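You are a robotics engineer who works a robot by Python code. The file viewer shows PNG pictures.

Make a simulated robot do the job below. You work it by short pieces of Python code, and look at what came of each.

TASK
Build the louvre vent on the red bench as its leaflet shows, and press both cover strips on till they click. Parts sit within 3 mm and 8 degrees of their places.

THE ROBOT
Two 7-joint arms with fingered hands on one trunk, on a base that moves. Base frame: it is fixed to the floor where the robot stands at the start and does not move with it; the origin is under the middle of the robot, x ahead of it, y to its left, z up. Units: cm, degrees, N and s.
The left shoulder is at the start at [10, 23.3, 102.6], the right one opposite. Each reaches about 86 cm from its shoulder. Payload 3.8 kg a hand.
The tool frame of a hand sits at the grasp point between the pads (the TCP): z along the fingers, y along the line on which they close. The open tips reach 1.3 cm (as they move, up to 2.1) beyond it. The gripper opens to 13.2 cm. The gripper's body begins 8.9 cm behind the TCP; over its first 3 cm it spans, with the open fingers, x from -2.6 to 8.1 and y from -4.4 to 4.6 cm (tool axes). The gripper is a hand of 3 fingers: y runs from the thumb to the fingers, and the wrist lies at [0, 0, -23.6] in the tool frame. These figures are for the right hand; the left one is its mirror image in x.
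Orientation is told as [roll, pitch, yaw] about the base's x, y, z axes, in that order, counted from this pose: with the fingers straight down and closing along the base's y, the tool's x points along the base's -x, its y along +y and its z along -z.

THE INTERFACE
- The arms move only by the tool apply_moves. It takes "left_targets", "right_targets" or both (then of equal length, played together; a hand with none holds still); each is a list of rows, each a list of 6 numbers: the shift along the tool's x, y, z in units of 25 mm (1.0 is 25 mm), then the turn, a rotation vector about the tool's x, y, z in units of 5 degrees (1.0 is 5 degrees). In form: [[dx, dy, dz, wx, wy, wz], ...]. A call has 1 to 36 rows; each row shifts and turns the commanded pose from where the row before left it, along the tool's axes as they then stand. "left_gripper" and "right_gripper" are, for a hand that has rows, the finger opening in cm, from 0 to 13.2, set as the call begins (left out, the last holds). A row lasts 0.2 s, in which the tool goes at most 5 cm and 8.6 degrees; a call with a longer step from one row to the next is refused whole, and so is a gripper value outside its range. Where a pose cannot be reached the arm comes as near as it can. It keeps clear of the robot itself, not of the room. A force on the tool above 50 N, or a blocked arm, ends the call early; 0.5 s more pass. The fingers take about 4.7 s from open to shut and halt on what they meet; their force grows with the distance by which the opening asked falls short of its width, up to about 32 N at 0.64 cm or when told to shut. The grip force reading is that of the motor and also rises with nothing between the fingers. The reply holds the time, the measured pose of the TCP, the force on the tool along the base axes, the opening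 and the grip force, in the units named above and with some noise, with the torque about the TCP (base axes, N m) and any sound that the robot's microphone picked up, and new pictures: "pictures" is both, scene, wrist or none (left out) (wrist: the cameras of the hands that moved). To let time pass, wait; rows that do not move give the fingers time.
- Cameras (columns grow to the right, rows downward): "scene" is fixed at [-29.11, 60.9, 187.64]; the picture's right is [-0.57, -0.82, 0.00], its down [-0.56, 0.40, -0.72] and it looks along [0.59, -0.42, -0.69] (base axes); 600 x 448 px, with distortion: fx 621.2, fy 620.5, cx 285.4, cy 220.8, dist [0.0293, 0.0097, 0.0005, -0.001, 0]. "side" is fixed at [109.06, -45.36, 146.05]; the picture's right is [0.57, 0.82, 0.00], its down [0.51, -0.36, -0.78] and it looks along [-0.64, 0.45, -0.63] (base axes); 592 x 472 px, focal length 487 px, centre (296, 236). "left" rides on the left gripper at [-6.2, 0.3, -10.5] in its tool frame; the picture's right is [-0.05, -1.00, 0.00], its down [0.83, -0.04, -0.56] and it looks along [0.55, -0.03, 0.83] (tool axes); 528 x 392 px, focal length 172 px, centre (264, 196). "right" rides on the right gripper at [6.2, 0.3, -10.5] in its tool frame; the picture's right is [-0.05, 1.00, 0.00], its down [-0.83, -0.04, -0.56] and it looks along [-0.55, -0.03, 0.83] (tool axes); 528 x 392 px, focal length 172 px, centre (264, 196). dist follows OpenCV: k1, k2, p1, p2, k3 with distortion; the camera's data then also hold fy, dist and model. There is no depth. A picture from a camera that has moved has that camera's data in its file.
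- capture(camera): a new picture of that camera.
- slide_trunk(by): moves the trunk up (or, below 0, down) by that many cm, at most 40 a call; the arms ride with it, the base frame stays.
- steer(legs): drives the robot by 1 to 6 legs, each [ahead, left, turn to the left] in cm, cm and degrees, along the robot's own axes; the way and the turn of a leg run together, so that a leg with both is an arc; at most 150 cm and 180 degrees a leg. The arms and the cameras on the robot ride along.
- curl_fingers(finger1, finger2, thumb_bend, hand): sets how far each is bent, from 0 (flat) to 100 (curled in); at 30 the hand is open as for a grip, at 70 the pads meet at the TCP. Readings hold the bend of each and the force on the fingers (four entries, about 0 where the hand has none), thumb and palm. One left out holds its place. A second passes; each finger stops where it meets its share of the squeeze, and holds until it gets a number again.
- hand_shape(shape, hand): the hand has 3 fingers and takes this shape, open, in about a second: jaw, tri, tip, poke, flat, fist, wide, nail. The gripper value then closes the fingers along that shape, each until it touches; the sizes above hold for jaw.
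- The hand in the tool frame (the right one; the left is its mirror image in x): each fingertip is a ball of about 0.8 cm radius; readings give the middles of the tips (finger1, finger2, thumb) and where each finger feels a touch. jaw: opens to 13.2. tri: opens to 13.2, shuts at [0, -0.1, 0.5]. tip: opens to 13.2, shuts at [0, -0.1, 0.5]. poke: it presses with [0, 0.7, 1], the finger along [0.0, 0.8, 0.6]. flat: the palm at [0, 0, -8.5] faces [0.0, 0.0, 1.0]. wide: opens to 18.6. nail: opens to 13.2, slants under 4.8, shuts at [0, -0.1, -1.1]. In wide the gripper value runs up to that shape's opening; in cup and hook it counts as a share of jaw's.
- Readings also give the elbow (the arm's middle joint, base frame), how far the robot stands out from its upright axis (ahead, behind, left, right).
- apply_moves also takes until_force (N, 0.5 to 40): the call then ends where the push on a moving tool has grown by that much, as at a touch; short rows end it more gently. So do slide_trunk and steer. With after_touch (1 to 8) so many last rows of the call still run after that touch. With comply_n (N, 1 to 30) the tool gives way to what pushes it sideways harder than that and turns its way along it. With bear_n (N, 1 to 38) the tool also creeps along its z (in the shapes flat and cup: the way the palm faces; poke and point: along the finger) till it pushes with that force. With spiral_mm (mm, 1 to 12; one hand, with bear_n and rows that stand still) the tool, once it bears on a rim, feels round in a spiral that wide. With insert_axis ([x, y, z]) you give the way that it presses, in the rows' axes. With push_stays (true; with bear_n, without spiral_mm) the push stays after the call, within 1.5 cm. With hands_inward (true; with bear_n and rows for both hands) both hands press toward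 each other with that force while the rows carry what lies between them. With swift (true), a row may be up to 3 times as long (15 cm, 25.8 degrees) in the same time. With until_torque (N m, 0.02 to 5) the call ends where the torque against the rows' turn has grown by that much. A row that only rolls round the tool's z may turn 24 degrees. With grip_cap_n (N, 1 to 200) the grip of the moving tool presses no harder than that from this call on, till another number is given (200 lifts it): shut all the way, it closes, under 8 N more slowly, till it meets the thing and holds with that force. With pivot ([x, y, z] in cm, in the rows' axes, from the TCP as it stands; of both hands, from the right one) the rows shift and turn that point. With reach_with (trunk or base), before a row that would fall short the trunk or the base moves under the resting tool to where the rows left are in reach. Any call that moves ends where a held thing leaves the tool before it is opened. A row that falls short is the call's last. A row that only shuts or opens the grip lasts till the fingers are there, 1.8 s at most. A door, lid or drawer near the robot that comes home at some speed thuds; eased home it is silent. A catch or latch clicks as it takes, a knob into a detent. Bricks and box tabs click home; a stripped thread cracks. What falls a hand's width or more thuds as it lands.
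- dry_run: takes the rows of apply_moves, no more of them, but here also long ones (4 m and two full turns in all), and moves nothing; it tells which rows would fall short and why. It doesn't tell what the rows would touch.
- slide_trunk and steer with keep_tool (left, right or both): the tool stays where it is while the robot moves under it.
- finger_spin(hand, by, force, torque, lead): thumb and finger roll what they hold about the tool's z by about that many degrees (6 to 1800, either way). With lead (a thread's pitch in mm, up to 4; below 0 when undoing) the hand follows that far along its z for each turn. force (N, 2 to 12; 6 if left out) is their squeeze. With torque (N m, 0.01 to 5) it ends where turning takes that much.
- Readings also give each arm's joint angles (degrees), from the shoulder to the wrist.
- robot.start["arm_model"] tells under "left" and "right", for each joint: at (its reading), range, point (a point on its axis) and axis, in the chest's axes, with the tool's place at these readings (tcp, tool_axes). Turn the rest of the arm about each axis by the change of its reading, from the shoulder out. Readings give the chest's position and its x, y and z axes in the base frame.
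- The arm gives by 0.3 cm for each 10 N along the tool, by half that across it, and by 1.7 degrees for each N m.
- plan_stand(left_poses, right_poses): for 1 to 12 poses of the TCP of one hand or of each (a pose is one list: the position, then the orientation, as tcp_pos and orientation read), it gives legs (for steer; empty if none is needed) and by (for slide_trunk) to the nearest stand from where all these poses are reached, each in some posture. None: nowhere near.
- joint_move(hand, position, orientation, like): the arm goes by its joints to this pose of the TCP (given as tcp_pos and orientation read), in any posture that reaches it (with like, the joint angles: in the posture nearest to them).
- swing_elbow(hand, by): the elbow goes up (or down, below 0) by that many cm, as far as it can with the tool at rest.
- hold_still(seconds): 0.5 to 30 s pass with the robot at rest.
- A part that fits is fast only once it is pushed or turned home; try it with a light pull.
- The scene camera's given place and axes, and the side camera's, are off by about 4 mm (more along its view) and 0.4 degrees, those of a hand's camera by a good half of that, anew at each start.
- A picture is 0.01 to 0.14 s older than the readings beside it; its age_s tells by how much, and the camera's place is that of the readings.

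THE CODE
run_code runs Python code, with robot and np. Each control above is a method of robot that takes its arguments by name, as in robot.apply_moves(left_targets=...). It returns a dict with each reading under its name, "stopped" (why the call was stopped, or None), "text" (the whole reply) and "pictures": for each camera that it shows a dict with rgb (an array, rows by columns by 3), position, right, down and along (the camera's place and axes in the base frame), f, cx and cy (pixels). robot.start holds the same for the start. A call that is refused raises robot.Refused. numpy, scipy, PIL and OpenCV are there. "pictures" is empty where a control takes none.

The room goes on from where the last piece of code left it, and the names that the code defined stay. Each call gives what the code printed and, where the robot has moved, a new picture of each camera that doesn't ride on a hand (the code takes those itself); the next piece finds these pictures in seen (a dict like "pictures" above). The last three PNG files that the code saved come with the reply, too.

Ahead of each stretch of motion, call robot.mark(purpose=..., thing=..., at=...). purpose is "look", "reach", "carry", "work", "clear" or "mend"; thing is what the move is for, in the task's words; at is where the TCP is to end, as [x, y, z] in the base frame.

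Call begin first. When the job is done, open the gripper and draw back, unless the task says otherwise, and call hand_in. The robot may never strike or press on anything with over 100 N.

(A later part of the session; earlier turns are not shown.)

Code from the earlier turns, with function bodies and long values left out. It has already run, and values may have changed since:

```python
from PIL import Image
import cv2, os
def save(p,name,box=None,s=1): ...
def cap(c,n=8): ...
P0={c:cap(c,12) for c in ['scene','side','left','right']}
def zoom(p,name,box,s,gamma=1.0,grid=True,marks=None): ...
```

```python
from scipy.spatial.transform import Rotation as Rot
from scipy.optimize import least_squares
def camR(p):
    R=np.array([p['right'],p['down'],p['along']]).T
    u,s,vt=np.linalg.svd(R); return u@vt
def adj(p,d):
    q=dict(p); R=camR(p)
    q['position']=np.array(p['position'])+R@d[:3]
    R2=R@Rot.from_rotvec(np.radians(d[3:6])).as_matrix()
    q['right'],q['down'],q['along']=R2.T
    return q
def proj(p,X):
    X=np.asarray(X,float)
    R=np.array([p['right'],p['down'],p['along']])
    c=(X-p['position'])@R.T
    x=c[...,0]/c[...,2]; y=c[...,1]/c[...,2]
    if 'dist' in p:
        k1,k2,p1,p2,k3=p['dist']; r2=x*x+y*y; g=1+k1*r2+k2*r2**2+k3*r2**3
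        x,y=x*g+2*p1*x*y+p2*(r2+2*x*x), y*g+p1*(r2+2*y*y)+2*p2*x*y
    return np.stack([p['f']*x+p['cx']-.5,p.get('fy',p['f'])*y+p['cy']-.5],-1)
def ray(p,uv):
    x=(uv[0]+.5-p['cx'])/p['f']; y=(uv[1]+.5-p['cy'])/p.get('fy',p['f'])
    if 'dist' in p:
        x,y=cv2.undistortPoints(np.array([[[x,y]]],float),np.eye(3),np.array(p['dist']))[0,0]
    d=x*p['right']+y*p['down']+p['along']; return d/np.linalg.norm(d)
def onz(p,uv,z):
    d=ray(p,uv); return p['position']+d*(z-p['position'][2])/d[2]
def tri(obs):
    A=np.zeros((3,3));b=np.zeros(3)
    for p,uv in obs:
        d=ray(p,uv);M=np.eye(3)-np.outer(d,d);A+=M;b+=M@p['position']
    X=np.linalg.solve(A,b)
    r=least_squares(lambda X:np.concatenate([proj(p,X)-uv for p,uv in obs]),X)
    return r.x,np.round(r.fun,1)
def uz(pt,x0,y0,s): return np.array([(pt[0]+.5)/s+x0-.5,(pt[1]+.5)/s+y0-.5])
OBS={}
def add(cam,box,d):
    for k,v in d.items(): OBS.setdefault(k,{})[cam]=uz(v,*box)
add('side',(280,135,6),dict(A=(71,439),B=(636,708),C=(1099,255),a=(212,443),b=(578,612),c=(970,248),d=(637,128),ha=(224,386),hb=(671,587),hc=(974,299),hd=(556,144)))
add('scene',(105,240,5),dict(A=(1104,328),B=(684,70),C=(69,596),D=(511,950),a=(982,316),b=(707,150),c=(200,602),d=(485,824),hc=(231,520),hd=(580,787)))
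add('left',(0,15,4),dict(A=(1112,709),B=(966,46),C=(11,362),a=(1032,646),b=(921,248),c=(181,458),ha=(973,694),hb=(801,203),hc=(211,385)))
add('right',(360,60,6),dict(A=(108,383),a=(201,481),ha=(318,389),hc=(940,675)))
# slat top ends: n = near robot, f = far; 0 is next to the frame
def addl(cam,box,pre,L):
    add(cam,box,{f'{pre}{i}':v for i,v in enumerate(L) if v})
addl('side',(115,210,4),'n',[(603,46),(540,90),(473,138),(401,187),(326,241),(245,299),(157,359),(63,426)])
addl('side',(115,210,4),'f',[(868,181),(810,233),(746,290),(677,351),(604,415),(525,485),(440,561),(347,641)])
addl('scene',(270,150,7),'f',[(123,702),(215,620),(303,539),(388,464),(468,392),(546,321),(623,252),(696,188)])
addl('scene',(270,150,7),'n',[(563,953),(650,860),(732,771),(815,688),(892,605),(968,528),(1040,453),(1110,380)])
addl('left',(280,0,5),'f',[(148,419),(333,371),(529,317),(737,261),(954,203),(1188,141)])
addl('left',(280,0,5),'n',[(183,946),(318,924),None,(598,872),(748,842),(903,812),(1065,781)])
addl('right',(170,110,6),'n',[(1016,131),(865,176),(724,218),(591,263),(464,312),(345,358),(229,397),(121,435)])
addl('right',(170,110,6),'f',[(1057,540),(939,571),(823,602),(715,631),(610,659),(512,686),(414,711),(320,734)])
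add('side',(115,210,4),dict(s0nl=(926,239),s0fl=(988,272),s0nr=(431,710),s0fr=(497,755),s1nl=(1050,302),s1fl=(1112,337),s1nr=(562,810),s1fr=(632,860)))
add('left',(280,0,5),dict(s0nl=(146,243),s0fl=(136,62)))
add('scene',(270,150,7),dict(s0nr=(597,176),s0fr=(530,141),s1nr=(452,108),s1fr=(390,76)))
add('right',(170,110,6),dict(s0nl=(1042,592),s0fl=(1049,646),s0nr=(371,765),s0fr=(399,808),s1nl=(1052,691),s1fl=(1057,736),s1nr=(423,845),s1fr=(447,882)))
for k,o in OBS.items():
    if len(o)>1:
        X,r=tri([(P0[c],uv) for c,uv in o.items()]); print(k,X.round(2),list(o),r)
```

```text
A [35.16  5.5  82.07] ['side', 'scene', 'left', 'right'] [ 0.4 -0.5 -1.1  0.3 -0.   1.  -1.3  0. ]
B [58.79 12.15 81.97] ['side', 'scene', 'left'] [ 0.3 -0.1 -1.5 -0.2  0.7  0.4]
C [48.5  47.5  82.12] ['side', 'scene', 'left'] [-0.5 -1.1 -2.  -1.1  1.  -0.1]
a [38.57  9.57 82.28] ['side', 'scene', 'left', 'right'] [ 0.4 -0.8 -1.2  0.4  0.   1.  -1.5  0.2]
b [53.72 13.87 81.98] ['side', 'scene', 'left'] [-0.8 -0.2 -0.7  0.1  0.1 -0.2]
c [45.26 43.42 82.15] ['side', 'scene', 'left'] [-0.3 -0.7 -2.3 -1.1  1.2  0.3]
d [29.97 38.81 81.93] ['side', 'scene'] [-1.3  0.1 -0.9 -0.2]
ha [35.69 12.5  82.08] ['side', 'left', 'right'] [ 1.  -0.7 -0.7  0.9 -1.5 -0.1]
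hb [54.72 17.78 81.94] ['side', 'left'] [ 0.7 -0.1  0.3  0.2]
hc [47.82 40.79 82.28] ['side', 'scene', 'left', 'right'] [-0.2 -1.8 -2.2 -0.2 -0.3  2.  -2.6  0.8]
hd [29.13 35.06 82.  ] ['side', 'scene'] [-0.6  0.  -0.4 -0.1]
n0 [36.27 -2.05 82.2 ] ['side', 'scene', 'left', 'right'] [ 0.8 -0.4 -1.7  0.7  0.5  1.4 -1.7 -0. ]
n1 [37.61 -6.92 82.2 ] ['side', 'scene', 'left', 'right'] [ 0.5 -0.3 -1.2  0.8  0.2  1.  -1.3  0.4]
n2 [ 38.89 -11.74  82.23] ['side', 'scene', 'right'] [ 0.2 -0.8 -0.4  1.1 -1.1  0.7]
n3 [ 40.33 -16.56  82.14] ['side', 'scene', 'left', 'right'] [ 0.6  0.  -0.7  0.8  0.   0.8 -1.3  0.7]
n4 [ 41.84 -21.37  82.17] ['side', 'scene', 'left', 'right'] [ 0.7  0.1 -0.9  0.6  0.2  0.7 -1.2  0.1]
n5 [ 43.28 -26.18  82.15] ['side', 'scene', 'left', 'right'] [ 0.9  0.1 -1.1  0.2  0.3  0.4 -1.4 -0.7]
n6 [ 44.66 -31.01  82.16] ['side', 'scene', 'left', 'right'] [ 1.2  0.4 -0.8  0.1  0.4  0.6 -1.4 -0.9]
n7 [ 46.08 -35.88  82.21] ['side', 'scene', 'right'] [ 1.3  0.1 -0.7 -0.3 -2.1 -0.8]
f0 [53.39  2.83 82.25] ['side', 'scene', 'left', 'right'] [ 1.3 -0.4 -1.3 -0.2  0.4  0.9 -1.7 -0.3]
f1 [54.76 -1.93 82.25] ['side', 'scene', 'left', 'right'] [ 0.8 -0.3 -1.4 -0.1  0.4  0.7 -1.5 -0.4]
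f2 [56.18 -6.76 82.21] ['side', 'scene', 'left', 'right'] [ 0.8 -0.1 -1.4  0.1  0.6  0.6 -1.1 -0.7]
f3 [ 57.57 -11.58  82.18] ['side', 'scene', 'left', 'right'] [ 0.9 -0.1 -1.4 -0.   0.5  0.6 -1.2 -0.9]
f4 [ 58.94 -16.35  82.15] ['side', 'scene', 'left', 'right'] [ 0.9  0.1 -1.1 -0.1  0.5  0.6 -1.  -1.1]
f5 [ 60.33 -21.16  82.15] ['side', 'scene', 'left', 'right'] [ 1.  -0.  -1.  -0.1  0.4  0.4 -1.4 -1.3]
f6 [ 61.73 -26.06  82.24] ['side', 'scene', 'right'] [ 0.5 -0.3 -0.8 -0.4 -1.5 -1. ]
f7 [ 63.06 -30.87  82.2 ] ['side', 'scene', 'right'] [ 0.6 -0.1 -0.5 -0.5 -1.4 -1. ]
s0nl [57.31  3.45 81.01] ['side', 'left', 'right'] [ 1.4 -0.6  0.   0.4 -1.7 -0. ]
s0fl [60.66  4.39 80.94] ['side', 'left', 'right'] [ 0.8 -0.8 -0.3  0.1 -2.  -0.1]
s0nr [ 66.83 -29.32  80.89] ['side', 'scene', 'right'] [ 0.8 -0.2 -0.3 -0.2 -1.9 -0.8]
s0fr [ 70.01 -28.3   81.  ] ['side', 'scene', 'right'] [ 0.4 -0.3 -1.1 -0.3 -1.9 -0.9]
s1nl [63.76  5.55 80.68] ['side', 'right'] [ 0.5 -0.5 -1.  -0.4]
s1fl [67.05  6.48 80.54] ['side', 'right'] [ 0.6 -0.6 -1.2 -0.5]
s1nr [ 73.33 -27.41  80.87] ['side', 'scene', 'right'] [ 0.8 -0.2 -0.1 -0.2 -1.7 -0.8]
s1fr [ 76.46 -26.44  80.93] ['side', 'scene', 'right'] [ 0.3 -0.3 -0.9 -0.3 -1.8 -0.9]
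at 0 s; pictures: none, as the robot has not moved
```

```python
cams=['scene','side','left','right']
keys=[k for k,o in OBS.items() if len(o)>1]
X0=np.array([tri([(P0[c],uv) for c,uv in OBS[k].items()])[0] for k in keys])
sig={'scene':[.3,.3,.5,.3,.3,.3],'side':[.3,.3,.5,.3,.3,.3],'left':[.15,.15,.25,.17,.17,.17],'right':[.15,.15,.25,.17,.17,.17]}
fr=[keys.index(k) for k in ['A','B','C','a','b','c','d','ha','hb','hc','hd']]
sl=[i for i,k in enumerate(keys) if k[0] in 'nf']
def res(x):
    D=x[:24].reshape(4,6);X=x[24:].reshape(-1,3)
    Q={c:adj(P0[c],D[i]) for i,c in enumerate(cams)}
    r=[(D[i]/sig[c]) for i,c in enumerate(cams)]
    for j,k in enumerate(keys):
        for c,uv in OBS[k].items(): r.append((proj(Q[c],X[j])-uv)/.4)
    r.append((X[fr,2]-X[fr,2].mean())/.02); r.append((X[sl,2]-X[sl,2].mean())/.04)
    return np.concatenate(r)
S=least_squares(res,np.r_[np.zeros(24),X0.ravel()],loss='soft_l1')
D0=S.x[:24].reshape(4,6);XX=dict(zip(keys,S.x[24:].reshape(-1,3)))
print(D0.round(2), np.sqrt(np.mean(S.fun**2)))
Q0={c:adj(P0[c],D0[i]) for i,c in enumerate(cams)}
ctr=(XX['A']+XX['C'])/2
e=XX['C']-XX['B']+XX['c']-XX['b']; yaw=np.degrees(np.arctan2(e[1],e[0]))-90
print(ctr,yaw)
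RW=Rot.from_euler('z',yaw,degrees=True).as_matrix(); OW=ctr.copy()
def W(p): return OW+np.asarray(p,float)@RW.T
def iW(p): return (np.asarray(p,float)-OW)@RW
for k in keys: print(k,iW(XX[k]).round(2))
def rect(p,o,e1,e2,r1,r2,s=40,gamma=.8,name=None,grid=1,lines=None):
    a=np.arange(r1[0],r1[1],1/s)+.5/s; b=np.arange(r2[0],r2[1],1/s)+.5/s
    A,B=np.meshgrid(a,b)
    X=np.array(o)+A[...,None]*np.array(e1)+B[...,None]*np.array(e2)
    uv=proj(p,W(X)).astype(np.float32)
    im=cv2.remap(p['rgbf'] if 'rgbf' in p else p['rgb'].astype(np.float32),uv[...,0],uv[...,1],cv2.INTER_CUBIC)
    im=np.ascontiguousarray((255*(np.clip(im,0,255)/255)**gamma).astype(np.uint8))
    if grid:
        for x in np.arange(np.ceil(r1[0]),r1[1],grid):
            X=int((x-r1[0])*s); cv2.line(im,(X,0),(X,6),(255,255,0),1); cv2.putText(im,'%g'%x,(X-8,17),0,.35,(255,255,0),1)
        for y in np.arange(np.ceil(r2[0]),r2[1],grid):
            Y=int((y-r2[0])*s); cv2.line(im,(0,Y),(6,Y),(255,255,0),1); cv2.putText(im,'%g'%y,(8,Y+4),0,.35,(255,255,0),1)
    if lines is not None:
        for L in lines:
            q=(np.array(L)-[r1[0],r2[0]])*s-.5
            cv2.polylines(im,[np.round(q*16).astype(np.int32)],False,(0,255,0),1,cv2.LINE_AA,4)
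    if name: Image.fromarray(im).save(name)
    return im
ims=[rect(Q0[c],[0,0,0],[0,1,0],[1,0,0],(-19,19),(-13,13),30) for c in ['left','side']]
Image.fromarray(ims[0]).save('a.png');Image.fromarray(ims[1]).save('b.png')
ims=[rect(Q0[c],[u,0,0],[0,1,0],[0,0,-1],(-16,16),(-1,4.5),40,.6) for c,u in [('left',-7.9),('side',-7.9),('right',7.9),('scene',7.9)]]
Image.fromarray(np.vstack(ims)).save('c.png')
```

```text
[[-0.01  0.05 -0.31  0.06 -0.15  0.16]
 [ 0.13  0.12  0.52  0.15  0.04 -0.21]
 [-0.01  0.1  -0.08 -0.01  0.06 -0.01]
 [-0.05  0.04  0.26  0.07 -0.2   0.19]] 0.6609308141995385
[41.88241487 26.58106401 82.18215402] 16.129136482206647
A [-12.14 -18.44  -0.  ]
B [ 12.23 -18.48   0.  ]
C [12.14 18.44  0.  ]
a [-7.770e+00 -1.545e+01  1.000e-02]
b [  7.84 -15.45   0.  ]
c [ 7.92 15.42  0.  ]
d [-7.9  15.34  0.  ]
ha [-9.740e+00 -1.201e+01  1.000e-02]
hb [  9.84 -12.03   0.  ]
hc [ 9.8  11.96  0.  ]
hd [-9.72 11.96  0.  ]
n0 [-13.2  -25.95   0.15]
n1 [-13.26 -30.98   0.15]
n2 [-13.22 -35.98   0.15]
n3 [-13.29 -40.94   0.15]
n4 [-13.22 -45.95   0.16]
n5 [-13.17 -50.93   0.15]
n6 [-13.19 -55.93   0.16]
n7 [-13.16 -60.95   0.14]
f0 [  4.52 -25.98   0.16]
f1 [  4.49 -30.93   0.17]
f2 [  4.52 -35.94   0.16]
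f3 [  4.52 -40.93   0.16]
f4 [  4.51 -45.86   0.16]
f5 [  4.52 -50.85   0.16]
f6 [  4.58 -55.87   0.16]
f7 [  4.53 -60.82   0.15]
s0nl [  8.38 -26.51  -1.07]
s0fl [ 11.85 -26.55  -1.14]
s0nr [  8.57 -60.37  -1.16]
s0fr [ 11.91 -60.26  -1.02]
s1nl [ 15.19 -26.35  -1.31]
s1fl [ 18.59 -26.38  -1.42]
s1nr [ 15.32 -60.33  -1.14]
s1fr [ 18.58 -60.27  -1.07]
at 0 s; pictures: a.png, b.png, c.png
```

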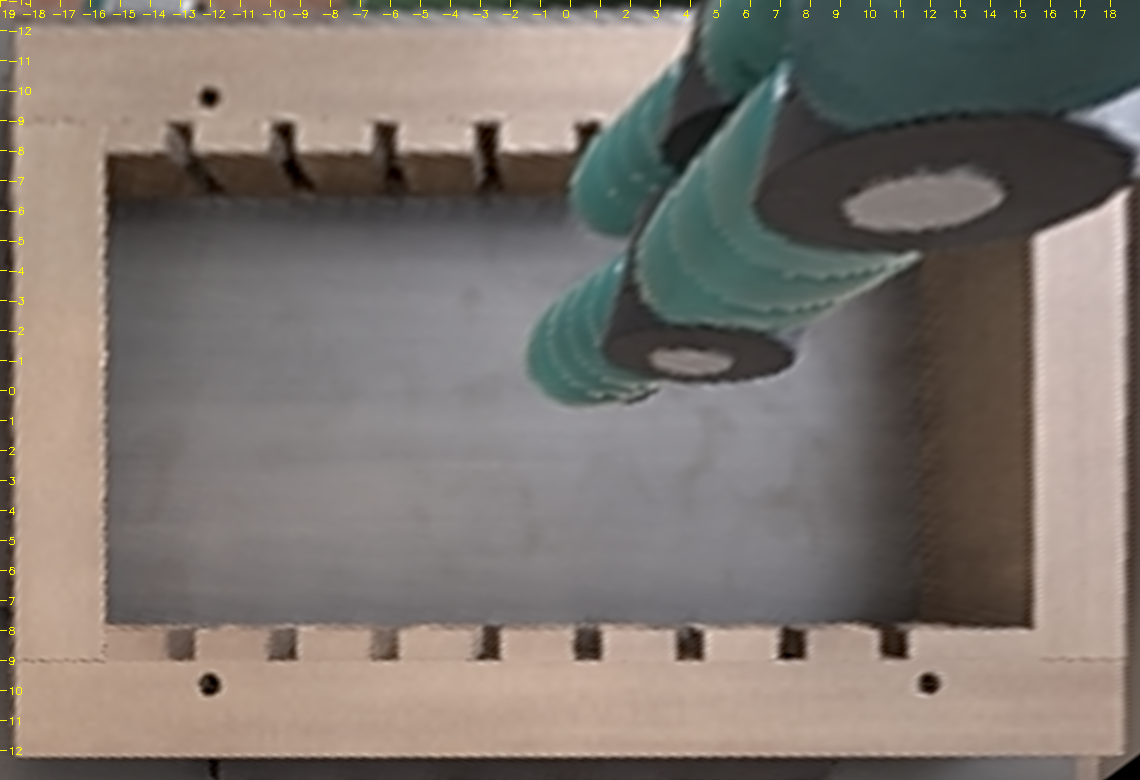

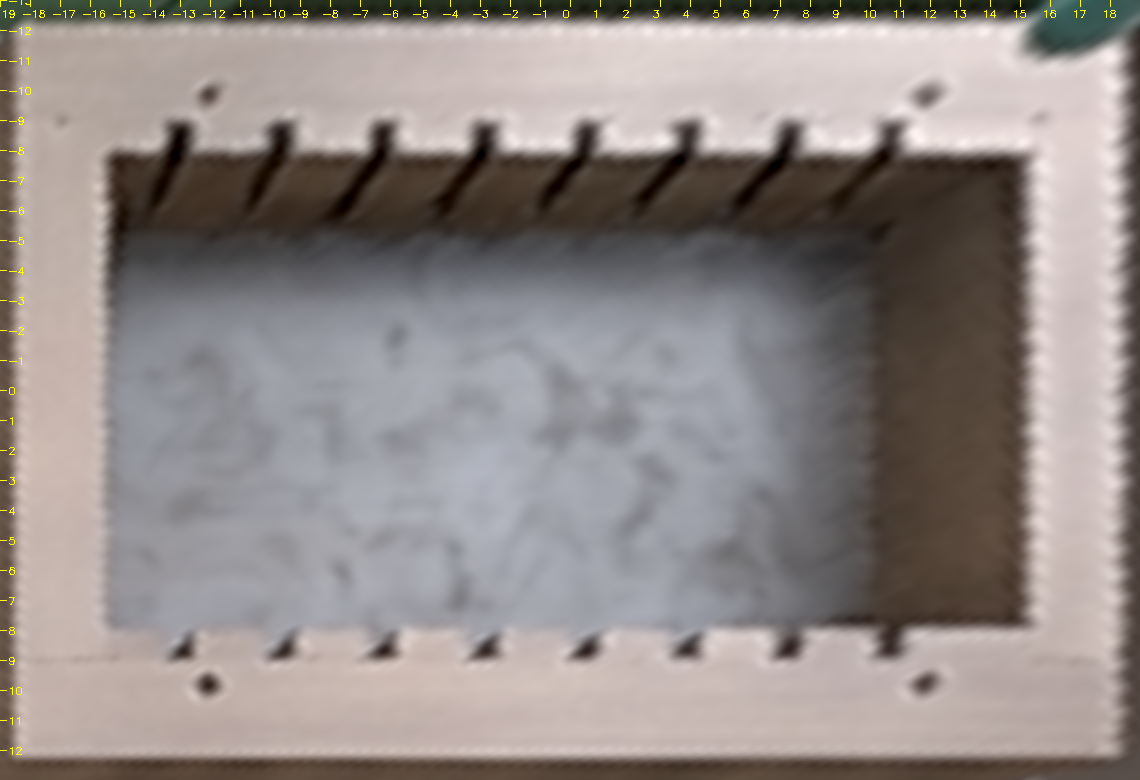

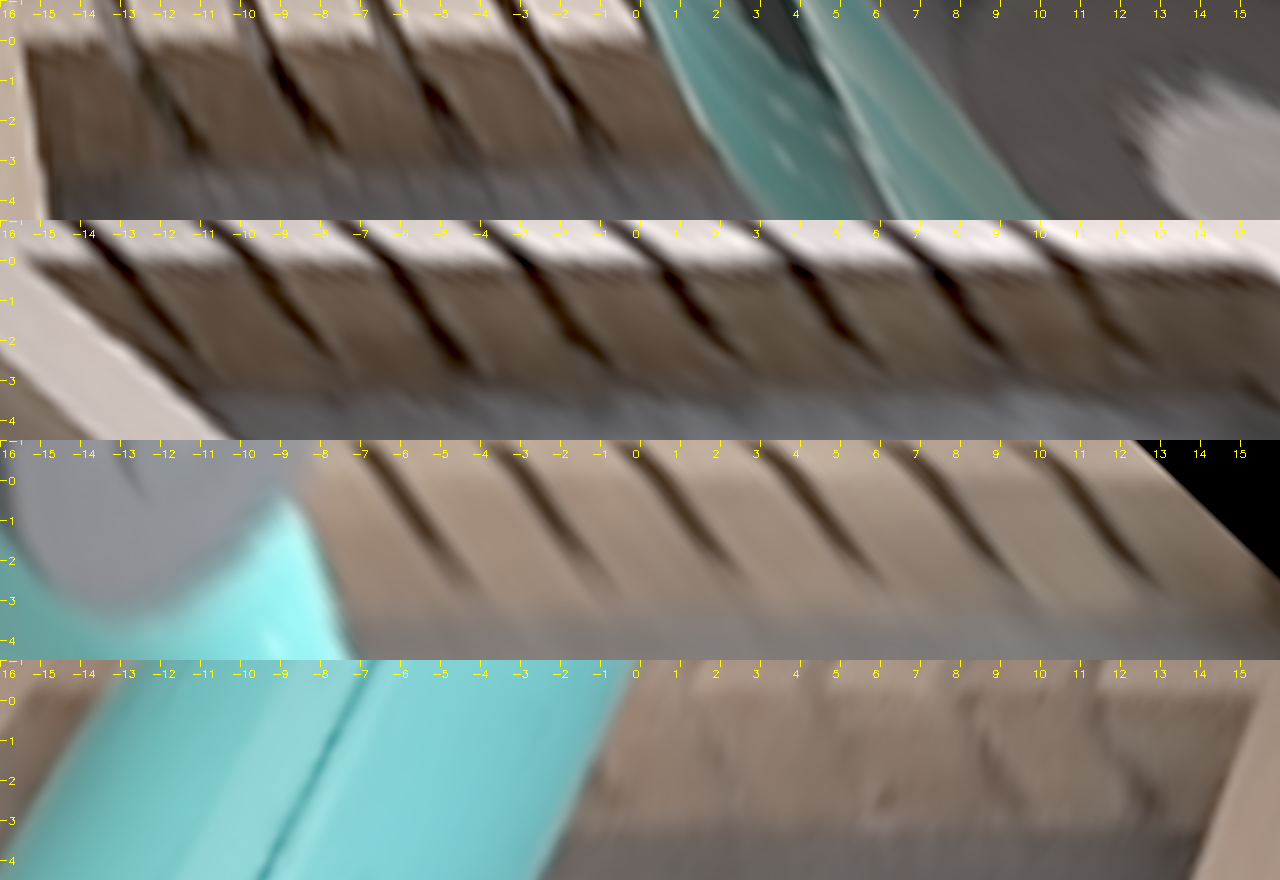

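```python
R0=np.diag([-1.,1,-1])
def ori2R(o): return Rot.from_euler('xyz',o,degrees=True).as_matrix()@R0
def R2ori(R): return Rot.from_matrix(R@R0.T).as_euler('xyz',degrees=True)
def rx(a): return Rot.from_euler('x',a,degrees=True).as_matrix()
def ry(a): return Rot.from_euler('y',a,degrees=True).as_matrix()
def rz(a): return Rot.from_euler('z',a,degrees=True).as_matrix()
def row(p0,Ra,p1,Rb): return list(Ra.T@(np.array(p1)-p0)/2.5)+list(np.degrees(Rot.from_matrix(Ra.T@Rb).as_rotvec())/5)
st=robot.start
print([k for k in st])
CMD={h:(np.array(st[h+'_tcp_pos']),ori2R(st[h+'_orientation'])) for h in ['left','right']}
def dry(h,poses):
    p,R=CMD[h];rows=[]
    for p1,R1 in poses: rows.append(row(p,R,p1,R1));p,R=p1,R1
    r=robot.dry_run(**{h+'_targets':rows}); print(r['text']); return r
Rpick=RW@R0; Rins=RW@rx(35)@R0
print(RW.T@Rins[:,2])
r=dry('right',[(W([-4.35,-26,6]),Rpick),(W([-4.35,-26,0]),Rpick),(W([-4.35,-26,6]),Rpick),(W([0,9,4]),Rins),(W([0,11,-.5]),Rins),(W([0,9,4]),Rins),(W([0,-13,-.5]),Rins),(W([-4.35,-61,0]),Rpick)])
def pl(p,R): return [float(x) for x in list(p)+list(R2ori(R))]
base=[pl(W([-4.35,-26,0]),Rpick),pl(W([-4.35,-61,0]),Rpick),pl(W([0,11,-.5]),Rins),pl(W([0,-13,-.5]),Rins)]
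print(robot.plan_stand(right_poses=base)['text'])
for y in (90,-90):
  for t in (0,15,25):
    Rs=RW@rx(t)@rz(y)@R0
    ps=[pl(W(p),Rs) for p in ([10.15,-43.4,-1.3],[16.9,-43.4,-1.3],[9.8,0,1],[-9.8,0,1])]
    print(y,t,robot.plan_stand(right_poses=ps)['text'],'|',robot.plan_stand(right_poses=ps+base)['text'])
    if t==0: print(' left',robot.plan_stand(left_poses=ps)['text'])
```

```text
['stopped', 'text', 'time_s', 'left_tcp_pos', 'left_orientation', 'left_wrist_force', 'left_ft_torque', 'left_grip_width', 'left_grip_force', 'left_shape', 'left_bend', 'left_finger forces', 'left_fingertips', 'left_joint angles', 'left_elbow', 'right_tcp_pos', 'right_orientation', 'right_wrist_force', 'right_ft_torque', 'right_grip_width', 'right_grip_force', 'right_shape', 'right_bend', 'right_finger forces', 'right_fingertips', 'right_joint angles', 'right_elbow', 'trunk travel left (down, up)', 'robot x, y, heading', 'stands out', 'chest position', 'chest axes', 'pictures', 'arm_model']
[-5.30335386e-18  5.73576436e-01 -8.19152044e-01]
right hand would fall short: row 1, 2, 3, 4, 5, 6, 7, 8 (row 1: the arm would meet the other arm; short by 0.4 cm and 0.0 degrees; another posture of the arm reaches the last pose; with reach_with the robot looks for a place from which the rows are in reach)
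right fingertips at the last pose, as now bent (base frame): [[51.5, -26.4, 81.7], [53.8, -25.7, 81.7], [56.8, -40.4, 81.8]]
legs: [[0.0, 7.5, 0.0]]
by: -10.0
90 0 legs: [[0.0, 7.5, 0.0], [0.0, 0.0, 30.0]]
by: 0.0 | legs: [[0.0, 7.5, 0.0], [0.0, 0.0, 30.0]]
by: 0.0
 left legs: [[7.5, -15.0, 0.0], [0.0, 0.0, -15.0]]
by: -10.0
90 15 legs: [[0.0, 0.0, 30.0]]
by: 0.0 | legs: [[0.0, 7.5, 0.0], [0.0, 0.0, 30.0]]
by: 0.0
90 25 legs: [[0.0, 0.0, 30.0]]
by: 0.0 | legs: [[0.0, 7.5, 0.0], [0.0, 0.0, 30.0]]
by: 0.0
-90 0 legs: [[0.0, 7.5, 0.0], [0.0, 0.0, 30.0]]
by: 0.0 | legs: [[0.0, 7.5, 0.0], [0.0, 0.0, 30.0]]
by: 0.0
 left legs: [[7.5, -15.0, 0.0], [0.0, 0.0, -15.0]]
by: -10.0
-90 15 legs: [[0.0, 0.0, 30.0]]
by: 0.0 | legs: [[0.0, 7.5, 0.0], [0.0, 0.0, 30.0]]
by: 0.0
-90 25 legs: [[0.0, 0.0, 30.0]]
by: 0.0 | legs: [[0.0, 7.5, 0.0], [0.0, 0.0, 30.0]]
by: 0.0
at 0 s; pictures: scene, side
```

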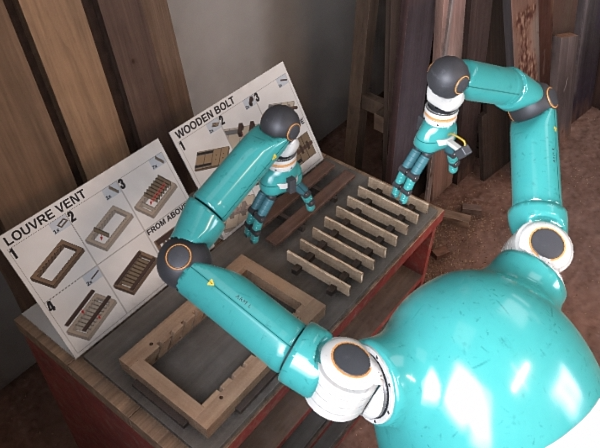

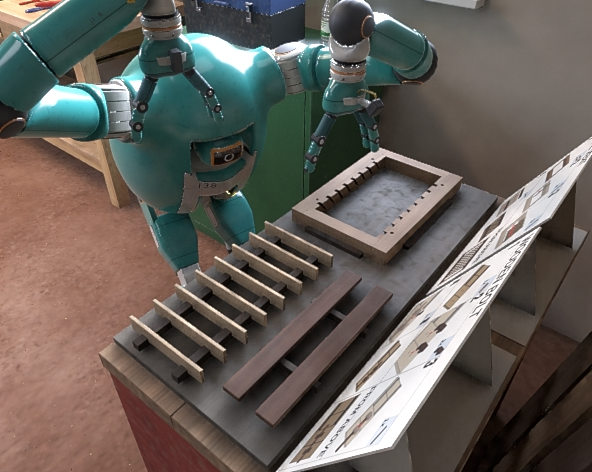

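```python
AM=st['arm_model']
CH0=(np.array(st['chest position']),np.array(st['chest axes']).T)
def fk(h,q,CH=CH0,full=False):
    m=AM[h];R=np.eye(3);t=np.zeros(3);pts=[]
    for i in range(7):
        a=np.array(m['axis'][i]);a=a/np.linalg.norm(a);pt=np.array(m['point'][i])
        pts.append(CH[0]+CH[1]@(R@pt+t))
        Ri=Rot.from_rotvec(a*np.radians(q[i]-m['at'][i])).as_matrix()
        t=t+R@(pt-Ri@pt);R=R@Ri
    p=CH[0]+CH[1]@(R@np.array(m['tcp'])+t);Rt=CH[1]@R@np.array(m['tool_axes']).T
    return (p,Rt,np.array(pts)) if full else (p,Rt)
print(fk('right',AM['right']['at'],full=True))
def ik(h,p,R,q0,CH=CH0,w=.004):
    rg=np.array(AM[h]['range']);mid=rg.mean(1);hw=(rg[:,1]-rg[:,0])/2
    def f(q):
        a,b=fk(h,q,CH); return np.r_[a-p,np.degrees(Rot.from_matrix(b@R.T).as_rotvec())*.5,w*(q-q0)*.3,.3*((q-mid)/hw)**5]
    r=least_squares(f,np.clip(q0,rg[:,0]+.1,rg[:,1]-.1),bounds=(rg[:,0],rg[:,1]))
    return r.x,np.linalg.norm(r.fun[:6])
def stand(x,y,a,dz=0): return (np.array([x,y,dz])+rz(a)@CH0[0],rz(a)@CH0[1])
for sd in [(0,7.5,30),(3,10,25),(3,14,16),(5,12,20)]:
    CH=stand(*sd);q=np.array(AM['right']['at']);print(sd,iW([sd[0],sd[1],0]).round(1))
    L=[('pick0',[-4.35,-26,0],Rpick),('pick7',[-4.35,-61,0],Rpick),('pick7u',[-4.35,-61,6],Rpick),('ins0',[0,-13,0],Rins),('ins7',[0,11,0],Rins)]
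    for y in (90,-90):
        Rs=RW@rz(y)@R0
        L+=[('s%d'%y,p,Rs) for p in ([10.15,-43.4,-1.3],[16.9,-43.4,-1.3],[9.8,0,1],[-9.8,0,1])]
    for n,p,R in L:
        q,e=ik('right',W(p),R,q,CH);print('  ',n,p,q.round(0),round(e,2),fk('right',q,CH,True)[2][3].round(0))
print([onz(Q0['right'],uv,0).round(1) for uv in [(265,41),(283,41),(306,39),(325,38)]])
print([iW(onz(Q0['right'],uv,78)).round(1) for uv in [(172,172),(340,111)]])
```

```text
(array([ 33.146835, -16.84    , 107.968992]), array([[-9.9999781e-01,  6.2101000e-04, -5.2150000e-05],
       [ 6.0000000e-04,  1.0000000e+00,  5.0000000e-04],
       [ 5.2150000e-05,  4.4079000e-04, -9.9999781e-01]]), array([[  6.9464  , -17.35    , 100.767   ],
       [  9.854735, -23.18    , 103.03259 ],
       [ 16.024001, -29.7     , 106.64508 ],
       [ 31.362433, -42.91    , 117.052406],
       [ 33.36285 , -35.16    , 122.990343],
       [ 33.140319, -16.85    , 131.599599],
       [ 33.143168, -16.84    , 126.101386]]))
(0, 7.5, 30) [-45.5  -6.7 -82.2]
   pick0 [-4.35, -26, 0] [ 73. 101. -33. 140. 102. -87. -12.] 0.01 [ 44. -29. 107.]
   pick7 [-4.35, -61, 0] [ 94. 140. -90. 104. 115. -68. -94.] 0.01 [ 27. -36. 116.]
   pick7u [-4.35, -61, 6] [105. 142. -86. 102. 111. -84. -92.] 0.01 [ 25. -38. 114.]
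   ins0 [0, -13, 0] [ 96. 100. -68. 133. 109. -45. -26.] 0.0 [ 45. -28. 108.]
   ins7 [0, 11, 0] [111.  53. -72. 114.  83. -55.  11.] 0.0 [ 52.  -4. 102.]
   s90 [10.15, -43.4, -1.3] [ 100.  110.  -78.  102.  104.  -78. -150.] 0.0 [ 41. -31. 110.]
   s90 [16.9, -43.4, -1.3] [  99.   98.  -72.   84.  102.  -83. -156.] 0.0 [ 46. -27. 107.]
   s90 [9.8, 0, 1] [ 128.   50.  -87.   89.  103.  -84. -101.] 0.0 [ 51.  -1. 109.]
   s90 [-9.8, 0, 1] [132.  49. -83. 125. 102. -80. -63.] 0.0 [ 50.   0. 111.]
   s-90 [10.15, -43.4, -1.3] [ 137.   41. -147.  144.   45.  -79. -172.] 36.1 [ 50.   3. 111.]
   s-90 [16.9, -43.4, -1.3] [ 138.   48. -147.  144.   39.  -81. -172.] 38.61 [ 50.  -0. 112.]
   s-90 [9.8, 0, 1] [ 141.   49. -106.   89.  -66.   73. -105.] 0.0 [ 49.   1. 115.]
   s-90 [-9.8, 0, 1] [134.  49. -86. 125. -77.  78. -64.] 0.0 [ 50.   0. 112.]
(3, 10, 25) [-42.   -5.1 -82.2]
   pick0 [-4.35, -26, 0] [ 75.  96. -31. 143. 101. -91. -10.] 0.01 [ 45. -29. 105.]
   pick7 [-4.35, -61, 0] [ 95. 138. -89. 106. 113. -70. -94.] 0.0 [ 26. -36. 115.]
   pick7u [-4.35, -61, 6] [105. 140. -84. 104. 111. -85. -93.] 0.01 [ 25. -37. 114.]
   ins0 [0, -13, 0] [ 84.  95. -53. 136. 105. -50. -22.] 0.01 [ 46. -28. 105.]
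   ins7 [0, 11, 0] [107.  47. -66. 117.  78. -62.  14.] 0.0 [54. -3. 99.]
   s90 [10.15, -43.4, -1.3] [  96.  108.  -71.  106.  103.  -79. -149.] 0.0 [ 41. -32. 110.]
   s90 [16.9, -43.4, -1.3] [ 100.   97.  -71.   89.  100.  -84. -154.] 0.0 [ 46. -28. 107.]
   s90 [9.8, 0, 1] [129.  47. -86.  94. 103. -83. -98.] 0.0 [ 53.  -0. 110.]
   s90 [-9.8, 0, 1] [133.  44. -82. 128. 102. -80. -59.] 0.0 [ 52.   2. 111.]
   s-90 [10.15, -43.4, -1.3] [ 141.   33. -147.  144.   48.  -74. -172.] 35.34 [ 50.   6. 112.]
   s-90 [16.9, -43.4, -1.3] [ 142.   40. -147.  144.   42.  -77. -172.] 37.66 [ 51.   2. 113.]
   s-90 [9.8, 0, 1] [ 170.   26. -147.  122.   27.   -4. -172.] 15.88 [ 39.   8. 126.]
   s-90 [-9.8, 0, 1] [142.  44. -92. 128. -74.  71. -62.] 0.0 [ 50.   2. 116.]
(3, 14, 16) [-40.8  -1.3 -82.2]
   pick0 [-4.35, -26, 0] [101.  94. -61. 140. 100. -86. -19.] 0.01 [ 41. -29. 107.]
   pick7 [-4.35, -61, 0] [ 98. 125. -84.  98. 110. -75. -96.] 0.0 [ 26. -36. 113.]
   pick7u [-4.35, -61, 6] [ 97. 127. -74.  96. 112. -84. -97.] 0.0 [ 25. -35. 114.]
   ins0 [0, -13, 0] [ 91.  87. -58. 131. 108. -54. -29.] 0.0 [ 43. -28. 103.]
   ins7 [0, 11, 0] [109.  42. -68. 116.  82. -60.   7.] 0.0 [51. -4. 99.]
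   s90 [10.15, -43.4, -1.3] [ 101.   96.  -71.   98.  100.  -84. -154.] 0.0 [ 40. -30. 107.]
   s90 [16.9, -43.4, -1.3] [ 107.   85.  -76.   80.   99.  -86. -160.] 0.01 [ 44. -26. 106.]
   s90 [9.8, 0, 1] [ 131.   41.  -86.   91.  103.  -83. -103.] 0.0 [ 50.  -0. 110.]
   s90 [-9.8, 0, 1] [133.  40. -81. 128. 102. -80. -65.] 0.0 [ 50.  -0. 111.]
   s-90 [10.15, -43.4, -1.3] [ 150.   24. -147.  144.   48.  -66. -172.] 36.28 [ 45.   8. 116.]
   s-90 [16.9, -43.4, -1.3] [ 150.   32. -147.  144.   42.  -70. -172.] 38.67 [ 47.   4. 117.]
   s-90 [9.8, 0, 1] [ 143.   39. -104.   91.  -65.   71. -107.] 0.0 [ 48.   1. 115.]
   s-90 [-9.8, 0, 1] [135.  41. -83. 128. -77.  78. -65.] 0.0 [ 49.  -0. 112.]
(5, 12, 20) [-39.5  -3.8 -82.2]
   pick0 [-4.35, -26, 0] [  70.   83.  -21.  144.   99. -102.   -8.] 0.08 [ 46. -29.  99.]
   pick7 [-4.35, -61, 0] [-31.  82.  66. 103.  94. -94. -87.] 0.0 [ 26. -40. 103.]
   pick7u [-4.35, -61, 6] [-41.  85.  80. 100.  99. -99. -87.] 0.0 [ 26. -40. 107.]
   ins0 [0, -13, 0] [ 58.  67. -13. 136.  94. -82. -16.] 0.01 [ 46. -26.  89.]
   ins7 [0, 11, 0] [ 97.  36. -54. 118.  73. -75.  11.] 0.0 [53. -2. 92.]
   s90 [10.15, -43.4, -1.3] [  87.  103.  -58.  106.  101.  -82. -149.] 0.0 [ 41. -32. 108.]
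   s90 [16.9, -43.4, -1.3] [ 100.   93.  -69.   90.   99.  -86. -154.] 0.0 [ 46. -28. 106.]
   s90 [9.8, 0, 1] [130.  43. -85.  95. 102. -83. -97.] 0.0 [ 53.  -0. 110.]
   s90 [-9.8, 0, 1] [133.  39. -80. 129. 102. -80. -58.] 0.0 [ 52.   2. 111.]
   s-90 [10.15, -43.4, -1.3] [ 147.   25. -147.  144.   50.  -67. -172.] 34.83 [ 48.   8. 115.]
   s-90 [16.9, -43.4, -1.3] [ 147.   33. -147.  144.   44.  -71. -172.] 37.07 [ 50.   4. 116.]
   s-90 [9.8, 0, 1] [ 143.   42. -103.   95.  -66.   71. -101.] 0.0 [ 51.   1. 115.]
   s-90 [-9.8, 0, 1] [136.  39. -83. 129. -77.  78. -59.] 0.0 [ 52.   2. 112.]
[array([  9.8, -15. ,   0. ]), array([10.4, -5.7,  0. ]), array([10.3,  6.1,  0. ]), array([10.4, 15.9,  0. ])]
[array([-15.6, -66.3,  -4.2]), array([-15.8, -23.9,  -4.2])]
at 0 s; pictures: none, as the robot has not moved
```

```python
print('cabinet floor',[onz(Q0['left'],uv,0).round(0) for uv in [(228,206),(243,248)]],[onz(Q0['side'],uv,0).round(0) for uv in [(200,230),(222,243)]])
print('crate',[onz(Q0['right'],uv,0).round(0) for uv in [(386,58),(388,8)]])
print('leaflet', iW(tri([(Q0['scene'],(158,138)),(Q0['side'],(550,217))])[0]))
zoom(P0['right'],'a.png',(240,0,528,110),4,.6)
zoom(P0['side'],'b.png',(0,0,592,300),2,.8)
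zoom(P0['left'],'c.png',(0,150,528,392),2,.7)
```

```text
cabinet floor [array([-32.,  33.,   0.]), array([-83.,  22.,   0.])] [array([-70.,  24.,   0.]), array([-55.,  28.,   0.])]
crate [array([20., 50.,  0.]), array([ 1., 44.,  0.])]
leaflet [ 37.51862075 -19.48514686  21.20084538]
at 0 s; pictures: a.png, b.png, c.png
```

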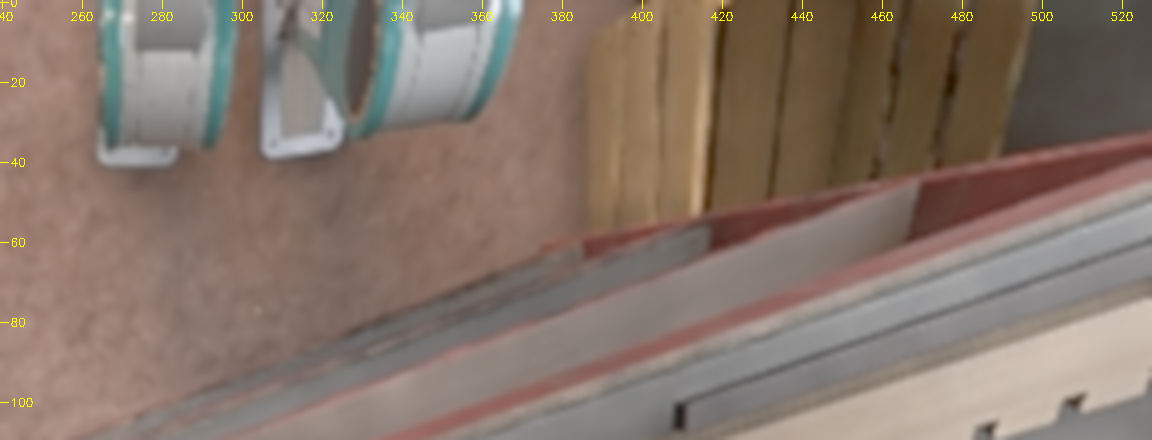

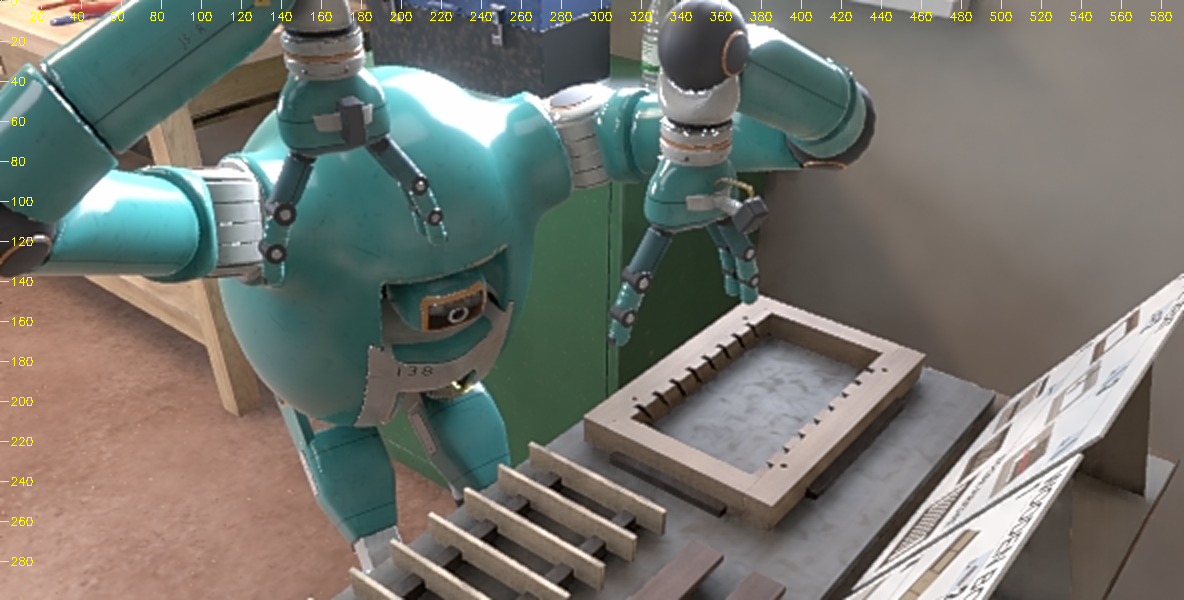

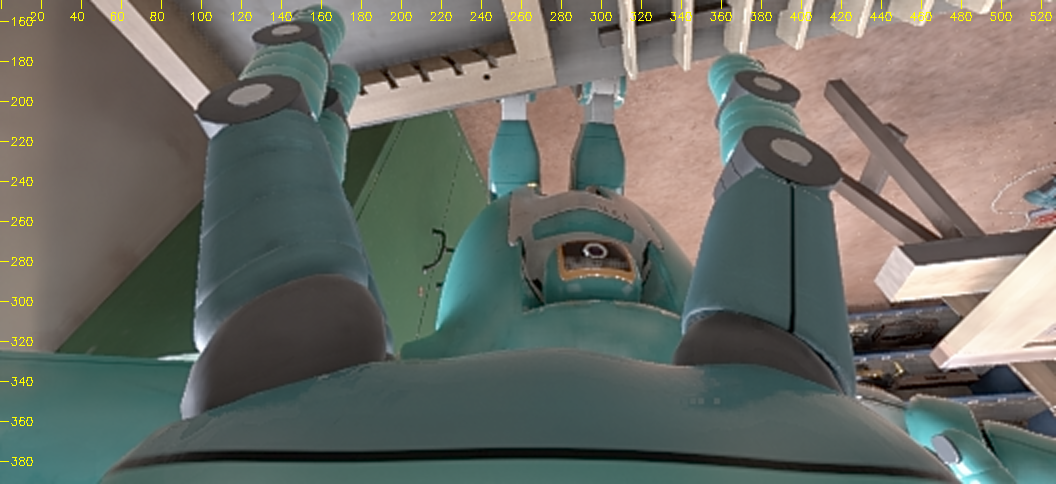

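```python
def hline(p,uv): d=ray(p,uv); return p['position'][:2],d[:2]
a,da=hline(Q0['side'],(309,140));b,db=hline(Q0['left'],(195,222))
t=np.linalg.solve(np.c_[da,-db],b-a);c=a+t[0]*da;print('corner',c)
d=ray(Q0['left'],(30,326));print('wall dirs',onz(Q0['left'],(30,326),80),onz(Q0['left'],(98,254),40))
a,da=hline(Q0['side'],(384,90));b,db=hline(Q0['left'],(60,294))
t=np.linalg.solve(np.c_[da,-db],b-a);c=a+t[0]*da;print('back corner',c,iW([*c,0]))
CH=stand(1,8,25)
q=np.array(AM['right']['at'])
for n,p,R in L[:9]:
    q,e=ik('right',W(p),R,q,CH);print('  ',n,p,q.round(0),round(e,2))
q0=np.array(AM['left']['at']);print(iW(fk('left',q0,CH)[0]),iW(fk('right',AM['right']['at'],CH)[0]))
for p,y in [([0,28,12],90),([0,28,12],20),([-3,28,10],90),([0,28,12],60)]:
    q,e=ik('left',W(p),RW@rz(y)@R0,q0,CH);print(p,y,q.round(0),e,fk('left',q,CH,True)[2][3].round(0))
```

```text
corner [-1.21247963 37.36281886]
wall dirs [-40.98653907 106.54803483  80.        ] [-44.4123079 110.3991088  40.       ]
back corner [-231.33122245  303.36603377] [-185.56765392  341.78978469  -82.18215402]
   pick0 [-4.35, -26, 0] [ 99.  95. -58. 139. 100. -86. -11.] 0.01
   pick7 [-4.35, -61, 0] [100. 134. -89. 105. 110. -72. -90.] 0.0
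   pick7u [-4.35, -61, 6] [104. 136. -82. 103. 111. -85. -90.] 0.0
   ins0 [0, -13, 0] [ 98.  92. -67. 131. 106. -49. -23.] 0.0
   ins7 [0, 11, 0] [112.  47. -72. 111.  83. -56.   9.] 0.0
   s90 [10.15, -43.4, -1.3] [ 101.  103.  -74.  101.  102.  -81. -149.] 0.0
   s90 [16.9, -43.4, -1.3] [ 104.   92.  -75.   83.  100.  -85. -155.] 0.0
   s90 [9.8, 0, 1] [ 130.   43.  -87.   85.  103.  -84. -102.] 0.0
   s90 [-9.8, 0, 1] [133.  43. -83. 122. 102. -80. -65.] 0.0
[ 0.94446397  9.7092743  18.11069298] [ -9.08787231 -18.01947165  25.78683798]
[0, 28, 12] 90 [137.  86. -86. 106. -69.  96.  41.] 0.0016788090258720615 [  6.  63. 114.]
[0, 28, 12] 20 [137.  86. -86. 106. -69.  96. -29.] 0.0016952376660142167 [  6.  63. 114.]
[-3, 28, 10] 90 [133.  91. -83. 114. -70.  94.  44.] 0.0013845646331784526 [  4.  64. 113.]
[0, 28, 12] 60 [137.  86. -86. 106. -69.  96.  11.] 0.0016788302284174324 [  6.  63. 114.]
at 0 s; pictures: none, as the robot has not moved
```

```python
robot.mark(purpose='reach',thing='first slat',at=[float(x) for x in W([-4.35,-26,0])])
r=robot.steer(legs=[[2.5,7,25]]);print(r['text']);LAST=r
P1={c:cap(c,12) for c in cams}
zoom(P1['left'],'a.png',(0,0,528,392),2,.8);zoom(P1['right'],'b.png',(0,0,528,392),2,.8)
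```

```text
time_s: 1.8
left_tcp_pos: [40.17, 35.25, 100.2]
left_orientation: [-0.1, 0.0, 24.6]
left_wrist_force: [0.0, -0.9, -0.6]
left_ft_torque: [-0.01, 0.0, -0.02]
left_grip_width: 13.21
left_grip_force: 0.0
left_shape: jaw
left_bend: [30.0, 30.0, 30.0]
left_finger forces: [0.0, 0.1, 0.0, 0.0, 0.0, 0.0]
left_fingertips: [[-1.16, 7.41, 0.55], [1.23, 7.43, 0.53], [0.0, -7.53, 0.42]]
left_joint angles: [126.6, 53.4, -52.6, 97.5, -73.2, 115.1, -11.4]
left_elbow: [22.29, 54.9, 110.36]
right_tcp_pos: [38.16, 5.77, 107.89]
right_orientation: [0.0, 0.0, 24.6]
right_wrist_force: [0.0, -0.3, 1.1]
right_ft_torque: [0.02, -0.01, -0.01]
right_grip_width: 13.19
right_grip_force: 0.0
right_shape: jaw
right_bend: [30.0, 30.0, 30.0]
right_finger forces: [0.0, 0.0, 0.0, 0.0, 0.0, 0.0]
right_fingertips: [[1.1, 7.4, 0.53], [-1.22, 7.36, 0.52], [0.08, -7.52, 0.43]]
right_joint angles: [140.4, 73.9, -50.5, 117.2, 134.9, -115.2, 0.7]
right_elbow: [47.2, -18.81, 117.18]
trunk travel left (down, up): [-31.7, 16.4]
robot x, y, heading: [0.91, 7.68, 24.7]
stands out: [56.0, 28.5, 41.6, 50.3]
chest position: [5.62, 9.56, 101.74]
chest axes: [[0.7755, 0.356, -0.5214], [-0.417, 0.9089, 0.0004], [0.4741, 0.2171, 0.8533]]
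at 2 s; pictures: scene, side, a.png, b.png
```

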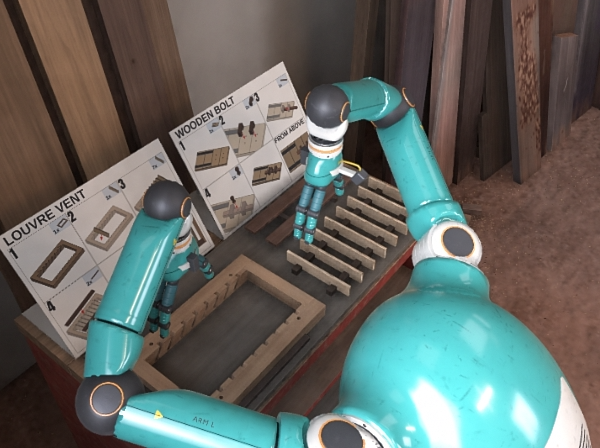

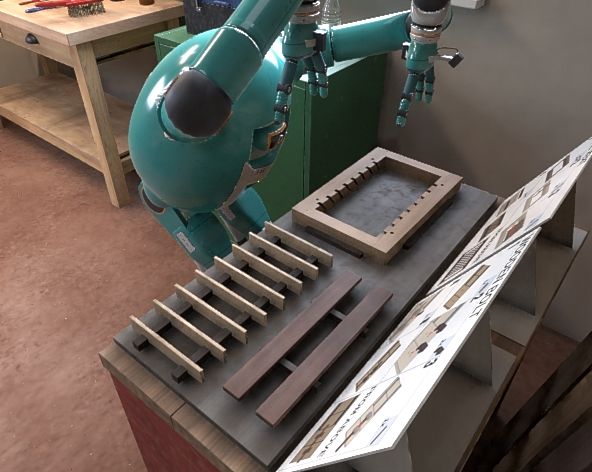

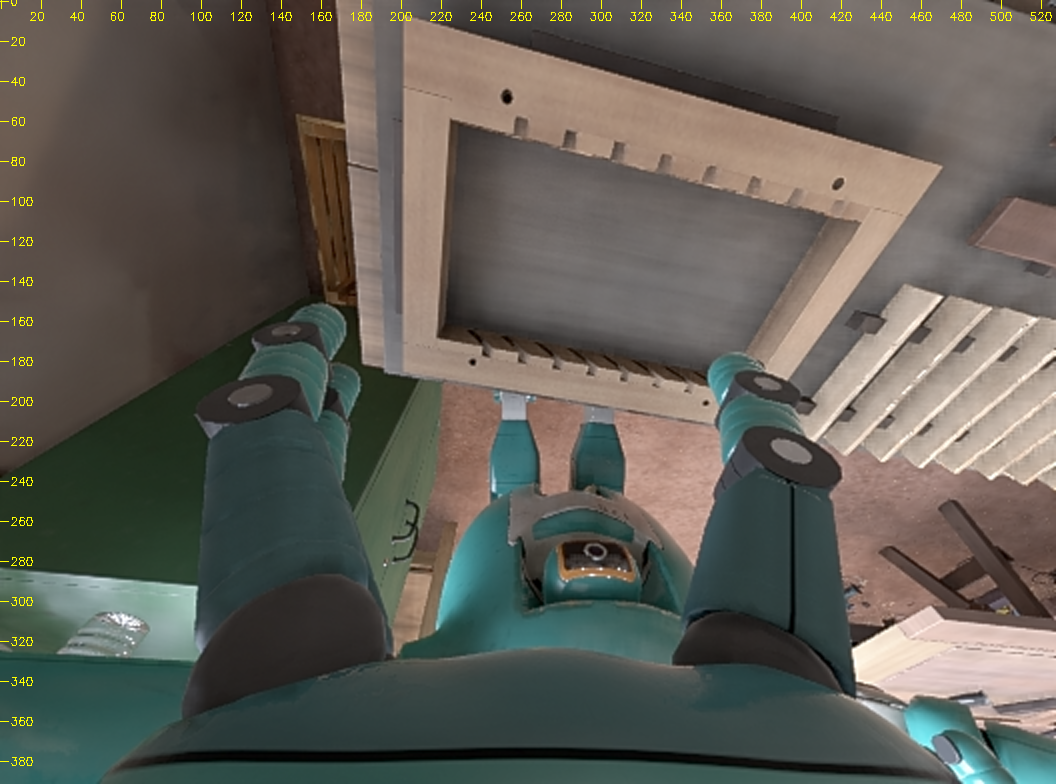

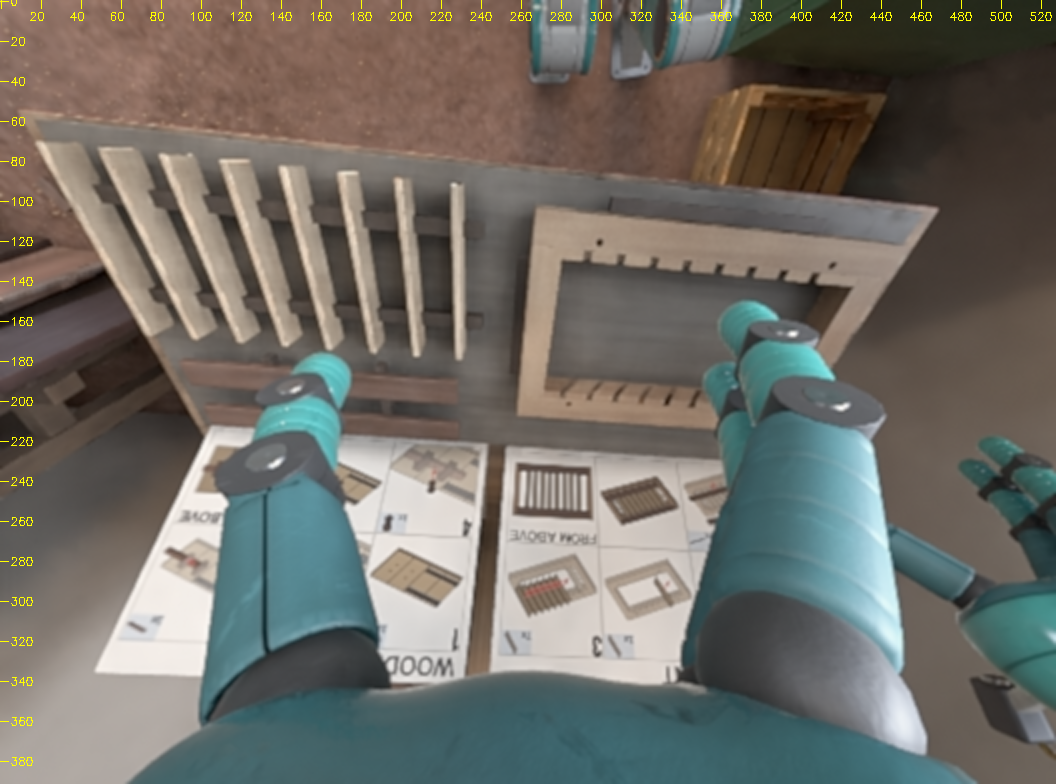

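```python
Q1={c:adj(P1[c],D0[i]) for i,c in enumerate(cams)}
SV=-13.0+3.4*np.arange(8)
top=[[(v-.46,s*7.9),(v-.46,s*9),(v+.46,s*9),(v+.46,s*7.9)] for v in SV for s in (-1,1)]
ims=[rect(Q1[c],[0,0,0],[0,1,0],[1,0,0],(-19,19),(-13,13),28,lines=top) for c in ['left','right']]
Image.fromarray(np.vstack(ims)).save('a.png')
sl_=[[(v,0),(v+2.8*.7,2.8)] for v in SV[::2]]
ims=[rect(Q1[c],[u,0,0],[0,1,0],[0,0,-1],(-16,16),(-1,4.5),40,.6,lines=sl_) for c,u in [('left',-7.9),('side',-7.9),('right',7.9),('scene',7.9)]]
Image.fromarray(np.vstack(ims)).save('b.png')
zoom(P1['right'],'c.png',(245,215,365,345),8,1.3,grid=False);Image.open('c.png').rotate(180).save('c.png')
```

```text
at 2 s; pictures: a.png, b.png, c.png
```

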